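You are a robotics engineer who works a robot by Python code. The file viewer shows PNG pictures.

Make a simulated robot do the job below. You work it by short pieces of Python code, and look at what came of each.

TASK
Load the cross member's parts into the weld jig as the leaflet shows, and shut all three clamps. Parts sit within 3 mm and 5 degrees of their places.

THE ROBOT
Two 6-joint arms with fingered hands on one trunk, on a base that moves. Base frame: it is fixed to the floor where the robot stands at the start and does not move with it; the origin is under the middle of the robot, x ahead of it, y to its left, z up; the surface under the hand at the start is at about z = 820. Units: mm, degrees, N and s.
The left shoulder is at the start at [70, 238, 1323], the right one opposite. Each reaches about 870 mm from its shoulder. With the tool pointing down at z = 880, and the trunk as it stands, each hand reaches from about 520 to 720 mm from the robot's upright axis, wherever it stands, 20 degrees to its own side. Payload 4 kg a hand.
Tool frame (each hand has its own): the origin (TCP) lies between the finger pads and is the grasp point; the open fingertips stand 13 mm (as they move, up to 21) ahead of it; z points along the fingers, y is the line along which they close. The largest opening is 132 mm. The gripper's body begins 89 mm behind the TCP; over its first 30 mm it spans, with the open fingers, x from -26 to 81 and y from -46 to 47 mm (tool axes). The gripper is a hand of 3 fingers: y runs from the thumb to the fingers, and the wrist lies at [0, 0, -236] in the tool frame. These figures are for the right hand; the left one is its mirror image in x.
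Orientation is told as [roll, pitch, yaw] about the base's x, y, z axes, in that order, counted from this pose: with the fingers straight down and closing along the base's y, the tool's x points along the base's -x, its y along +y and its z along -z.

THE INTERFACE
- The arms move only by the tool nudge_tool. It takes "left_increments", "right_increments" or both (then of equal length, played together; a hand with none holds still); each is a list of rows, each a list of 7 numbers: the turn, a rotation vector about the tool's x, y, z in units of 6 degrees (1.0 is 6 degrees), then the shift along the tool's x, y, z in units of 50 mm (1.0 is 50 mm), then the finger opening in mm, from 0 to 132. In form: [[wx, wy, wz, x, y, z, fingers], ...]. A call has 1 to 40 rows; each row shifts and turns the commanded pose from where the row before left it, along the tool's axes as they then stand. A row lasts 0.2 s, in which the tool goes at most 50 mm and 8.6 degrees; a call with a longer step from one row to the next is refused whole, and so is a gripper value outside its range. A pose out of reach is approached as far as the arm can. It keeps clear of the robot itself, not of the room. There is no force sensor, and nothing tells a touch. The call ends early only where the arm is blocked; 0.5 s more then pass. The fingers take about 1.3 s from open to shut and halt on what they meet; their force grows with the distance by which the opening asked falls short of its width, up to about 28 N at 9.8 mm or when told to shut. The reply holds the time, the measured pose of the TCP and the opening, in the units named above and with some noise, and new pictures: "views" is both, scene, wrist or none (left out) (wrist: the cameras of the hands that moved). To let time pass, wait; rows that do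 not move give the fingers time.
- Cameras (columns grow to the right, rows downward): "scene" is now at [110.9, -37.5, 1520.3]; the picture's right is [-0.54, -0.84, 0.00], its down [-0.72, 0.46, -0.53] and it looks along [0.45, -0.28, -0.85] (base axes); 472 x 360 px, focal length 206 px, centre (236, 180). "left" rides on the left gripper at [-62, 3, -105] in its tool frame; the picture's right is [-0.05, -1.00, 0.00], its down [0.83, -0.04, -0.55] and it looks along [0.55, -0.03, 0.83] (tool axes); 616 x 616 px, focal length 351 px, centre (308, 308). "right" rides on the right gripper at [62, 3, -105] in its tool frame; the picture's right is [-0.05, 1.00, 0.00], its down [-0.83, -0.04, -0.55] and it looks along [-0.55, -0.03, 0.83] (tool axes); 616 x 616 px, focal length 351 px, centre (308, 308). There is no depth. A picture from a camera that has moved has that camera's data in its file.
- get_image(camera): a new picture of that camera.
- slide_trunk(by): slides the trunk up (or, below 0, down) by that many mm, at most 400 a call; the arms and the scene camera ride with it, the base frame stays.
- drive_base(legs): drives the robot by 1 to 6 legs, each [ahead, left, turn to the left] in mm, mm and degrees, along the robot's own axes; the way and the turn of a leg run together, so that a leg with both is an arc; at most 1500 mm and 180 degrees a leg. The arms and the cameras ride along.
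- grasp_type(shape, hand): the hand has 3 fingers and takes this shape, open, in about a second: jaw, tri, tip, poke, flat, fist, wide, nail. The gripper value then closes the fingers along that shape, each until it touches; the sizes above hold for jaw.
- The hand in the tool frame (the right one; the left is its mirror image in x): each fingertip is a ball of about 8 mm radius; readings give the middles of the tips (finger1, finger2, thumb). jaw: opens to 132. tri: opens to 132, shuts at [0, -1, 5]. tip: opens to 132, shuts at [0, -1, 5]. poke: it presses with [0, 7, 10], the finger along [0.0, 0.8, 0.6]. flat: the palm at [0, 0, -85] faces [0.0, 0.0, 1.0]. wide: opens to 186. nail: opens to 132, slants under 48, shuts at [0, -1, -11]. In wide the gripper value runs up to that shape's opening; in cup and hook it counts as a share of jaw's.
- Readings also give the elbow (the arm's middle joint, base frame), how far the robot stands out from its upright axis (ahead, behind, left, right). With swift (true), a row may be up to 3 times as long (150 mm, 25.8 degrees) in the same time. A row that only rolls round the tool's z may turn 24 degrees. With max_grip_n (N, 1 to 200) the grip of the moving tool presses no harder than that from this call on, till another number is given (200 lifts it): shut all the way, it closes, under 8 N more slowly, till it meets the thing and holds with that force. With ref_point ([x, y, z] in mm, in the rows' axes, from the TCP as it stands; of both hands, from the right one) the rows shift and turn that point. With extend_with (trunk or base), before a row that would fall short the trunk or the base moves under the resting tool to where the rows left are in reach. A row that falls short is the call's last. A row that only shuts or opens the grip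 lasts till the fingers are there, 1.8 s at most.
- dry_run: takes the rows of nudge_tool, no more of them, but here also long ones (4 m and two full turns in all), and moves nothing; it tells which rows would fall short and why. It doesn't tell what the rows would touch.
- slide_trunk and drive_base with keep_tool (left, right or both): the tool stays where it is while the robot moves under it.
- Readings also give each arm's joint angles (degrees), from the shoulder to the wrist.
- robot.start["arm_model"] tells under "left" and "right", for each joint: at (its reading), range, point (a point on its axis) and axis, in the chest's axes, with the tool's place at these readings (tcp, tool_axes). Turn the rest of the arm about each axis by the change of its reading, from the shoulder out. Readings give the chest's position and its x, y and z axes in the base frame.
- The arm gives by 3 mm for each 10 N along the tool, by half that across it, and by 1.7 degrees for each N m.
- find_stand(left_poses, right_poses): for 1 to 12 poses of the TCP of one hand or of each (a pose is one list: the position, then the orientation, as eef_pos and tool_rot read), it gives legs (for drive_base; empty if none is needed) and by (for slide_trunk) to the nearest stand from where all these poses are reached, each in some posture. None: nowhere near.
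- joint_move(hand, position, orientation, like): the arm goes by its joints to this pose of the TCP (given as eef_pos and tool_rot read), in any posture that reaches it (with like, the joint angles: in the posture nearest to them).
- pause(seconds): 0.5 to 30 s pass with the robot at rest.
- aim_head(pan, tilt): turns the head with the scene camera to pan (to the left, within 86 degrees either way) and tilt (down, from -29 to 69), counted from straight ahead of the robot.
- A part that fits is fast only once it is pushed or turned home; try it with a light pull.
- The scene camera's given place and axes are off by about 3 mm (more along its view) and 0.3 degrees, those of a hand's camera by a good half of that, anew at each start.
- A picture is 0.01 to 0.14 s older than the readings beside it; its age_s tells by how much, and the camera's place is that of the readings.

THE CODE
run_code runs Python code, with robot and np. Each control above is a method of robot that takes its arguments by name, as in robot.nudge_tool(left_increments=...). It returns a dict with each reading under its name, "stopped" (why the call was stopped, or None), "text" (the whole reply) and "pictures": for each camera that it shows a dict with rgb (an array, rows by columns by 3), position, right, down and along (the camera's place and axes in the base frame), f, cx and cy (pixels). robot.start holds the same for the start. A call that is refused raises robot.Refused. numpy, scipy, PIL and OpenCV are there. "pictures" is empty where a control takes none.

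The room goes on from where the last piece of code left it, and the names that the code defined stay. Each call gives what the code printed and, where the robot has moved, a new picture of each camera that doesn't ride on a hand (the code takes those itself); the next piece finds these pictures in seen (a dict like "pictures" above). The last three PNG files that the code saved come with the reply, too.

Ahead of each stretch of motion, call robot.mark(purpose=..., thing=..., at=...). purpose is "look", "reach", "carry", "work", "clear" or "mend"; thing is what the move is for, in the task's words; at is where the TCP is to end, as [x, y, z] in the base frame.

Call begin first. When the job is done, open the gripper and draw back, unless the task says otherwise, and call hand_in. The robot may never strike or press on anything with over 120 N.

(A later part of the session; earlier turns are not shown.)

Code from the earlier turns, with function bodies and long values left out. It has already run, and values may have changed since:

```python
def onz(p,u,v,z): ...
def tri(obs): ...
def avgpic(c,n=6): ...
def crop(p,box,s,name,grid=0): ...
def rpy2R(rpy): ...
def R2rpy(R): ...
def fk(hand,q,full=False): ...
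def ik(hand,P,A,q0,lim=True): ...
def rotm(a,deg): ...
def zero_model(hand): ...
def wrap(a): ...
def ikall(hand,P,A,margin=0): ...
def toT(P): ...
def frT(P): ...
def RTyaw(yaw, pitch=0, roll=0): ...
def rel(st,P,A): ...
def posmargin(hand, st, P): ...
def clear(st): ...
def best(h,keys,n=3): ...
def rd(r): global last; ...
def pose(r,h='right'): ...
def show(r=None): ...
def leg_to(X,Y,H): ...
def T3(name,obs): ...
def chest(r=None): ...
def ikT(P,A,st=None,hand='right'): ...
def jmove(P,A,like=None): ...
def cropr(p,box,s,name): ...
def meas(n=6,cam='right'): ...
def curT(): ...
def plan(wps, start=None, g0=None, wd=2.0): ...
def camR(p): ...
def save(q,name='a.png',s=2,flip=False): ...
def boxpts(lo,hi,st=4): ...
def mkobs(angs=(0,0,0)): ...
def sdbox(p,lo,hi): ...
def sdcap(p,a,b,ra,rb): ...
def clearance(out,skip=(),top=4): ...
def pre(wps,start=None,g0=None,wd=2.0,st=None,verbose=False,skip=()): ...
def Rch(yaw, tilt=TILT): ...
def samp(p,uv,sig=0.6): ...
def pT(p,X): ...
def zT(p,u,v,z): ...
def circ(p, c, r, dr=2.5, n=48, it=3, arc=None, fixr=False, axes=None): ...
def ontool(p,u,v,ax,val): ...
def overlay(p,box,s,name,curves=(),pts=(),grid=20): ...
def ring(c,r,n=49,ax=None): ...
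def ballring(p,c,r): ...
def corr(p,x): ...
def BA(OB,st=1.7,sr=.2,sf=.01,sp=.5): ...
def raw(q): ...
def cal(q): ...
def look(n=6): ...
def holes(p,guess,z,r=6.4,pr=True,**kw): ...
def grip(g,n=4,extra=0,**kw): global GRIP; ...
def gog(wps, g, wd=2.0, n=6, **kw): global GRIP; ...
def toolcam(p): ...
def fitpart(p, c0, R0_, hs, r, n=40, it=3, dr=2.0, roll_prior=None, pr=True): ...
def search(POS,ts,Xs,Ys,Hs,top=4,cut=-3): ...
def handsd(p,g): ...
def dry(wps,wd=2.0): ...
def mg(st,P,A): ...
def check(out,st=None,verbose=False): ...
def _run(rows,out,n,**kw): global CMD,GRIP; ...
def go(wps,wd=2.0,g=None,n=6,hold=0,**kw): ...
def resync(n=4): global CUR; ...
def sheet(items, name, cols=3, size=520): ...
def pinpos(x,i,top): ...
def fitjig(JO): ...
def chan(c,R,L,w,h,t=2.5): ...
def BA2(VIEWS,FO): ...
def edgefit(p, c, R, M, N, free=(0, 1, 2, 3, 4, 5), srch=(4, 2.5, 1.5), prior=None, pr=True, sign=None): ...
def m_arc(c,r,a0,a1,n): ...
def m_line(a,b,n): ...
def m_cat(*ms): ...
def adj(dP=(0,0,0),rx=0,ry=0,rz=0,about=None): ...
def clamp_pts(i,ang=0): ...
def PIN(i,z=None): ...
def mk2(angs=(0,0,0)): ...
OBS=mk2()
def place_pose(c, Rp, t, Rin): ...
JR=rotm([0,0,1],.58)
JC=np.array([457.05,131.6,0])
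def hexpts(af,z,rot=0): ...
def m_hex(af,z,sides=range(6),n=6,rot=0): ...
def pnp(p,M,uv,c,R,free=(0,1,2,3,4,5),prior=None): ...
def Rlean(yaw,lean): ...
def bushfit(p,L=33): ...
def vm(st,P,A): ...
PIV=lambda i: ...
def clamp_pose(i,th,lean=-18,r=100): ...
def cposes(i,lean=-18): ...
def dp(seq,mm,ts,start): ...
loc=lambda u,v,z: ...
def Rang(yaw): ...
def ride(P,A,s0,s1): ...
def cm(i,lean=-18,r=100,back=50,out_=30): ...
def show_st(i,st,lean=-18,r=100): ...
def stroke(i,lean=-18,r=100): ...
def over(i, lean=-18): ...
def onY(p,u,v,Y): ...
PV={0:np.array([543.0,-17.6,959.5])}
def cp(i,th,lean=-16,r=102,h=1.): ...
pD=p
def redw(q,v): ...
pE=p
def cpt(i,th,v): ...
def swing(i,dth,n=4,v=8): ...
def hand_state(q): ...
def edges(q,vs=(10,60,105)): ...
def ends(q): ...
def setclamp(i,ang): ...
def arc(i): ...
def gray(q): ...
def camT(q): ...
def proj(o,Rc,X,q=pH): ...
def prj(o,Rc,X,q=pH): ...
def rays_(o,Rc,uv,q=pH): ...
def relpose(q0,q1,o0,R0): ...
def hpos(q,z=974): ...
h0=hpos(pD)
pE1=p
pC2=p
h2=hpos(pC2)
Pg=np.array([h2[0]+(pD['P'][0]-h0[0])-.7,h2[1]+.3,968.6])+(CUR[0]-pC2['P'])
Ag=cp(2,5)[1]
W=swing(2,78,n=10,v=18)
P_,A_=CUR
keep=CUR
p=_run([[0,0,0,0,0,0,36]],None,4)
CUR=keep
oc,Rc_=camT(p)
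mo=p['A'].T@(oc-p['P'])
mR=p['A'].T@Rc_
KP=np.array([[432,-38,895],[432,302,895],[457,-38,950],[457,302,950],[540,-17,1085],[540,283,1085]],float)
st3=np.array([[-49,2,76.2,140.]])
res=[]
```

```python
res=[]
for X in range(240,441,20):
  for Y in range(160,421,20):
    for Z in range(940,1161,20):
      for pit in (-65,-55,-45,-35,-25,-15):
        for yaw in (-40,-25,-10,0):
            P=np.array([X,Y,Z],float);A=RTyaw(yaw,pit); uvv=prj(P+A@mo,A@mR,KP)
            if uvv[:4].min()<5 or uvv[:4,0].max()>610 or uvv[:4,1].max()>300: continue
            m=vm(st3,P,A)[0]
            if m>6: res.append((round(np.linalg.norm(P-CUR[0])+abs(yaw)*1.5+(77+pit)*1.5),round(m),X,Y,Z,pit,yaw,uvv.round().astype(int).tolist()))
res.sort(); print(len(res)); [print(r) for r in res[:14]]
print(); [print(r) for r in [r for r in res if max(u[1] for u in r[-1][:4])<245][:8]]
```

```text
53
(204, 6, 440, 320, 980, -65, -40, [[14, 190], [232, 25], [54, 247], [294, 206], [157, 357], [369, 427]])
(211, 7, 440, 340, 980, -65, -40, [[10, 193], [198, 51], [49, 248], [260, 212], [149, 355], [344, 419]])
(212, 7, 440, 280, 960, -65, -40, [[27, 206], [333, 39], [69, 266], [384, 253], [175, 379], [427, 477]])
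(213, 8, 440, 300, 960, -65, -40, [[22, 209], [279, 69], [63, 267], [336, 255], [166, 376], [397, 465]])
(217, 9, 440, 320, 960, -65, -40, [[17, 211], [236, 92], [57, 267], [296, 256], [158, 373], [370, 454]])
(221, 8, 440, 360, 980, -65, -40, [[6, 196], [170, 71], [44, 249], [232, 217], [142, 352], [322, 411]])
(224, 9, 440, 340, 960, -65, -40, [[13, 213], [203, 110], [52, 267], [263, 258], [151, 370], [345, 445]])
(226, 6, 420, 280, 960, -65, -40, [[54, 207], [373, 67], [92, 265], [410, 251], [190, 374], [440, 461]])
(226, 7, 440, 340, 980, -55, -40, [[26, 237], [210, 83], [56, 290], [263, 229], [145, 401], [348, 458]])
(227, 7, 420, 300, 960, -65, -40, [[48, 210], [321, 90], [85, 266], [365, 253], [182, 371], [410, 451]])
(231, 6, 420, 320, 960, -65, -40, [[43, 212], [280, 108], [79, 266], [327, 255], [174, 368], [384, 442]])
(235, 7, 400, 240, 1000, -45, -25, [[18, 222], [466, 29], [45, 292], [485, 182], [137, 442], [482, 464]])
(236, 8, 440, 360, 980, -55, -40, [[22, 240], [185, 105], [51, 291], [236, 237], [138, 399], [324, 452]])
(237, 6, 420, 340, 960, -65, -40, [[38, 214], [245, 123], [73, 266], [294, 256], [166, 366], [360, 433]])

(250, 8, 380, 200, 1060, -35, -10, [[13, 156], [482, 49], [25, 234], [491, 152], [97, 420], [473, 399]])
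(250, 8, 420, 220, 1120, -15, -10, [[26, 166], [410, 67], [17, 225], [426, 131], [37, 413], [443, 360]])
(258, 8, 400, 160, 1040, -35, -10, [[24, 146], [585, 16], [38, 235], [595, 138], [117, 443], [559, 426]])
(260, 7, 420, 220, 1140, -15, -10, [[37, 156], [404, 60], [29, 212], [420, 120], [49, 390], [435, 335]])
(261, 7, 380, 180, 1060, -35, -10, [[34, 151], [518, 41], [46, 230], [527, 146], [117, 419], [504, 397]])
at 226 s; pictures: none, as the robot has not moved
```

```python
P0,A0=CUR
for Pe,Ae in [((390,215,1075),RTyaw(-12,-32)),((385,205,1060),RTyaw(-10,-35)),((400,225,1090),RTyaw(-14,-28)),((390,230,1060),RTyaw(-18,-36))]:
    Wf=[(P0-A0[:,2]*28,None,42,16),((455,272,1078),RTyaw(-2,-62),60,30),(Pe,Ae,90,32)]
    out=pre(Wf); print(prj(np.array(Pe)+Ae@mo,Ae@mR,KP).round().astype(int).tolist(), clearance(out[-1:]))
```

```text
rows 10 min margin -1 at row 9 q=[-14.0, 7.0, 0.0, 134.0, -29.0, -116.0, -14.0] [(('clampL', 'fing'), (9.7, 0)), (('clampL', 'cam'), (37.2, 0)), (('angL', 'cam'), (45.2, 0)), (('cap', 'cam'), (64.1, 0))]
[[10, 157], [452, 34], [19, 231], [465, 132], [85, 414], [460, 385]] [(('clampL', 'fing'), (101.9, 0)), (('clampM', 'fing'), (115.6, 0)), (('angL', 'fing'), (116.4, 0)), (('clampL', 'palm'), (166.8, 0))]
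rows 10 min margin 7 at row 9 q=[-19.0, 1.0, 0.0, 134.0, -36.0, -108.0, -17.0] [(('clampL', 'fing'), (9.7, 0)), (('clampL', 'cam'), (36.9, 0)), (('angL', 'cam'), (45.0, 0)), (('cap', 'cam'), (63.9, 0))]
[[1, 152], [475, 43], [13, 232], [484, 147], [87, 420], [467, 398]] [(('clampL', 'fing'), (94.4, 0)), (('clampM', 'fing'), (104.0, 0)), (('angL', 'fing'), (107.8, 0)), (('cap', 'fing'), (117.2, 0))]
rows 11 min margin -9 at row 10 q=[-9.0, 17.0, 0.0, 134.0, -14.0, -124.0, -5.0] [(('clampL', 'fing'), (9.7, 0)), (('clampL', 'cam'), (36.9, 0)), (('angL', 'cam'), (45.0, 0)), (('cap', 'cam'), (63.9, 0))]
[[17, 164], [428, 28], [22, 233], [444, 118], [79, 412], [452, 372]] [(('clampL', 'fing'), (92.0, 0)), (('clampM', 'fing'), (126.3, 0)), (('clampL', 'palm'), (160.5, 0)), (('clampM', 'palm'), (183.1, 0))]
rows 10 min margin 2 at row 9 q=[-11.0, -1.0, 0.0, 126.0, -40.0, -113.0, -13.0] [(('clampL', 'fing'), (9.7, 0)), (('clampL', 'cam'), (37.1, 0)), (('angL', 'cam'), (45.1, 0)), (('cap', 'cam'), (64.0, 0))]
[[21, 180], [444, 16], [36, 250], [461, 128], [110, 417], [463, 393]] [(('clampL', 'fing'), (85.1, 0)), (('angL', 'fing'), (97.2, 0)), (('clampM', 'fing'), (112.2, 0)), (('cap', 'fing'), (120.8, 0))]
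at 226 s; pictures: none, as the robot has not moved
```

```python
Pe,Ae=np.array([380,205,1060.]),RTyaw(-10,-35)
robot.mark(purpose='clear',thing='left clamp handle',at=frT(Pe).tolist())
Wf=[(P0-A0[:,2]*28,None,42,16),((455,272,1074),RTyaw(-2,-62),62,30),(Pe,Ae,120,32)]
p=go(Wf,n=8); pZ=p; print(clearance([(*CUR,120)]))
from PIL import Image
im=Image.fromarray(np.clip(p['rgb'],0,255).astype(np.uint8))
im.rotate(180).resize((1232,1232),Image.LANCZOS).save('a.png')
im.crop((0,20,540,280)).rotate(180).resize((1620,780),Image.LANCZOS).save('b.png')
```

```text
rows 10 min margin 8 at row 9 q=[-19.0, -2.0, 0.0, 134.0, -38.0, -107.0, -18.0] [(('clampL', 'fing'), (9.7, 0)), (('clampL', 'cam'), (36.9, 0)), (('angL', 'cam'), (45.0, 0))]
t 228.7 stopped None | T pos [ 379.   203.7 1061.2] rpyT [ -0.3 -35.1  -9.6] w 112.9 q [-19.9, -2.3, 0.0, 134.3, -39.1, -106.9, -19.0] | base [-49.   2.] 76.2 chest z 1461.8
  cam-derived [ 378.8  201.6 1059.4] [ -0.36 -35.03  -9.66] err [-1.2 -3.4 -0.6] reading err [-1.  -1.3  1.2] [-0.3   0.03  0.13]
[(('clampL', 'fing'), (94.8, 0)), (('angL', 'fing'), (105.0, 0)), (('clampM', 'fing'), (108.4, 0)), (('cap', 'fing'), (122.5, 0))]
at 229 s; pictures: scene, a.png, b.png
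```

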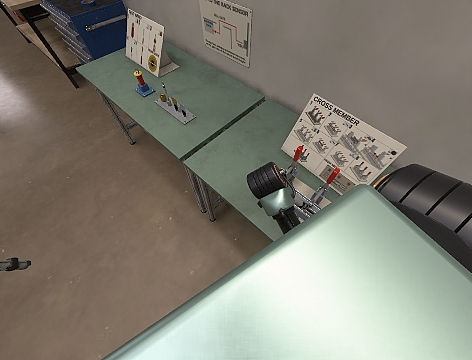

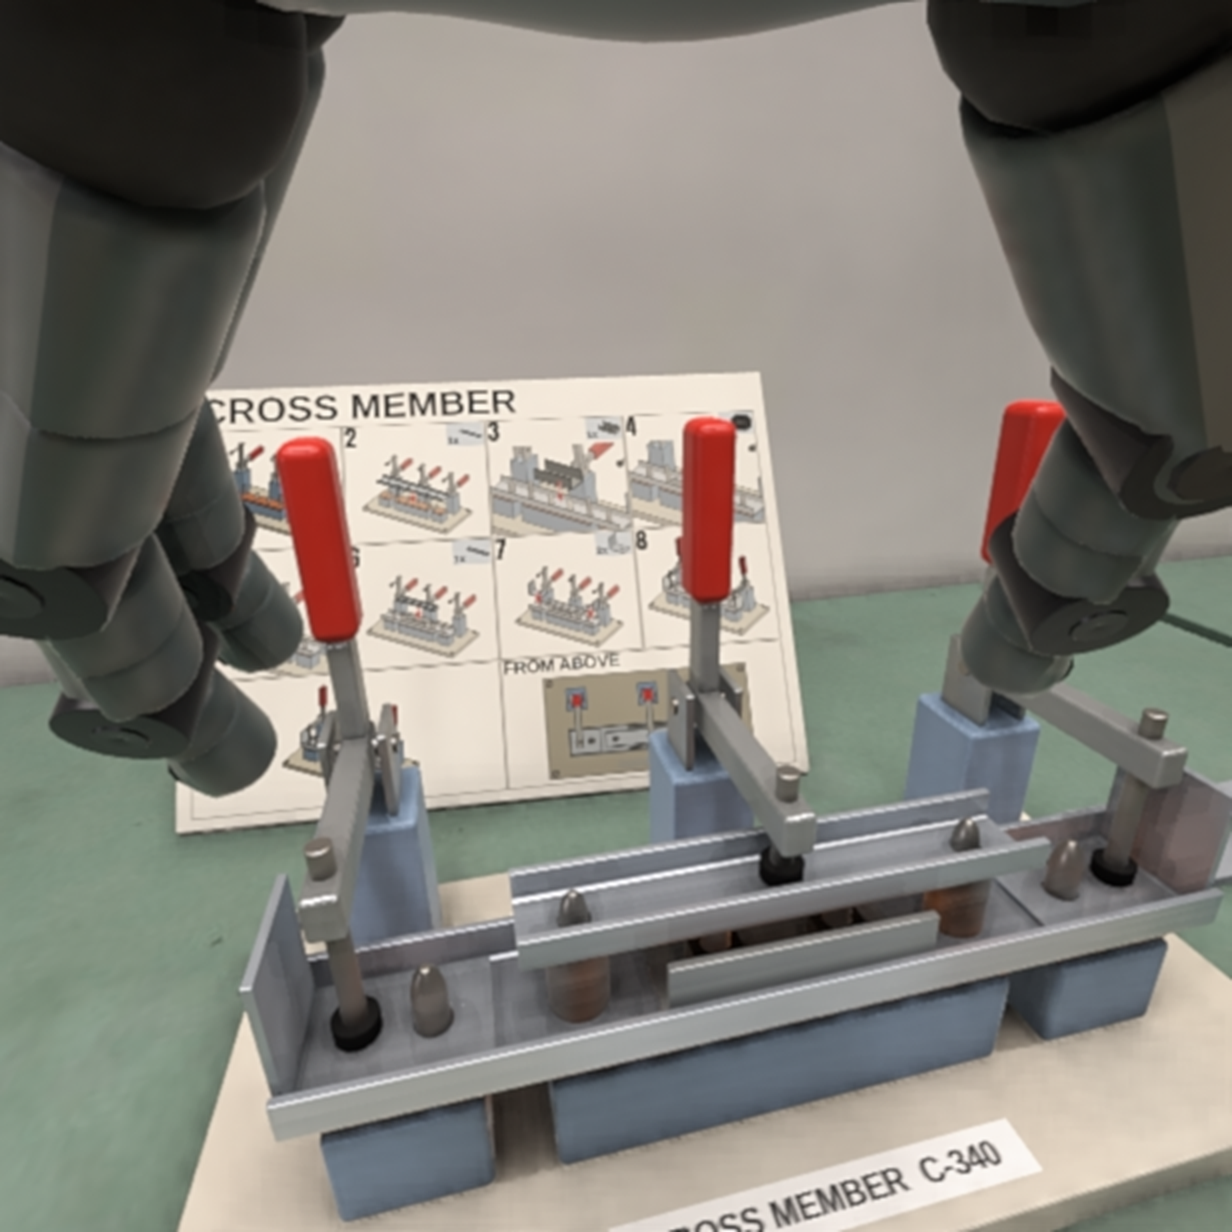

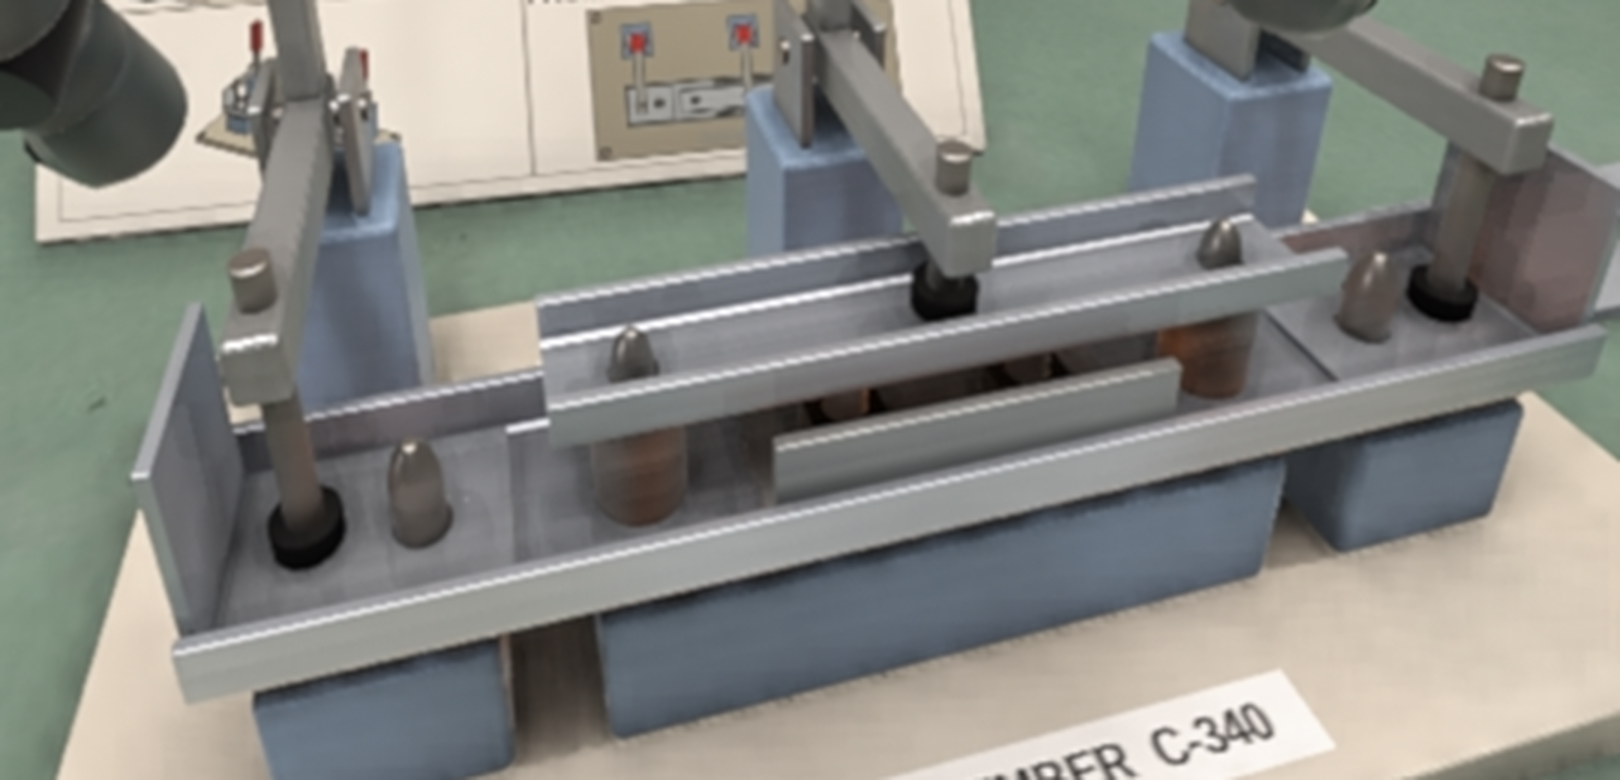

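```python
def J(x,y,z): return np.array([JC[0],JC[1],0])+JR@[x,y,0]+[0,0,z]
b2uv=lambda x,y:(540-x/3,280-y/3)
tips=[(0,(1380,254)),(1,(1222,222)),(4,(631,328)),(5,(411,441))]
Mp=np.array([PIN(i)-J(0,0,920) for i,_ in tips]); cJ,RJ=pnp(pZ,Mp,[b2uv(*u) for _,u in tips],J(0,0,920),np.eye(3),free=(0,1,2))
d=cJ-J(0,0,920)
chk={'left angle top front':(J(-23,170,949.5),(133,478)),'left angle top back':(J(23,170,949.5),(193,305)),'long channel front left':(J(-27,170,911),(173,650)),'long channel front right':(J(-27,-170,911),(1604,330)),
     'top channel back left':(J(20,95,940),(535,298)),'top channel back right':(J(20,-95,940),(1254,175)),'top channel front left':(J(-20,95,940),(548,410)),'top channel front right':(J(-20,-95,940),(1347,257))}
for k,(X,u) in chk.items():
    Xm=zT(pZ,*b2uv(*u),X[2]+d[2])-d; print(k,((Xm-J(0,0,0))@JR).round(1))
for i,u in ((0,(1503,63)),(1,(953,150)),(2,(250,262))):
    print('spindle top',i,((onY(pZ,*b2uv(*u),J(0,(i-1)*150,0)[1]+d[1])-d-J(0,0,0))@JR).round(1) if i<2 else '', ((zT(pZ,*b2uv(*u),975+d[2])-d-J(0,0,0))@JR).round(1))
for i,u in ((0,(1035,403)),(1,(709,421)),(2,(305,440))):
    o=toT(pZ['position']); dd=zT(pZ,616-u[0]/2,616-u[1]/2,1100)-o; Xh=o+dd*((J(78,0,0)[0]+d[0]-o[0])/dd[0]); print('handle top',i,((Xh-d-J(0,0,0))@JR).round(1))
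```

```text
pnp [457.24 129.98 919.15] [0. 0. 0.] res 0.81
left angle top front [-23.4 170.  949.5]
left angle top back [ 22.2 169.  949.5]
long channel front left [-28.7 169.5 911. ]
long channel front right [ -28.6 -167.4  911. ]
top channel back left [ 16.7  95.  940. ]
top channel back right [ 15.9 -96.5 940. ]
top channel front left [-17.  95. 940.]
top channel front right [-17.8 -94.8 940. ]
spindle top 0 [ 7.000e-01 -1.500e+02  9.742e+02] [-3.000e-01 -1.487e+02  9.750e+02]
spindle top 1 [ 3.000e-01 -0.000e+00  9.747e+02] [-1.00e-01  2.00e-01  9.75e+02]
spindle top 2  [-2.000e-01  1.492e+02  9.750e+02]
handle top 0 [  76.6 -141.  1082.6]
handle top 1 [  78.     2.3 1082.2]
handle top 2 [  79.5  147.7 1082.9]
at 229 s; pictures: none, as the robot has not moved
```

Request:
hand_in()

```text
Handed in.
```

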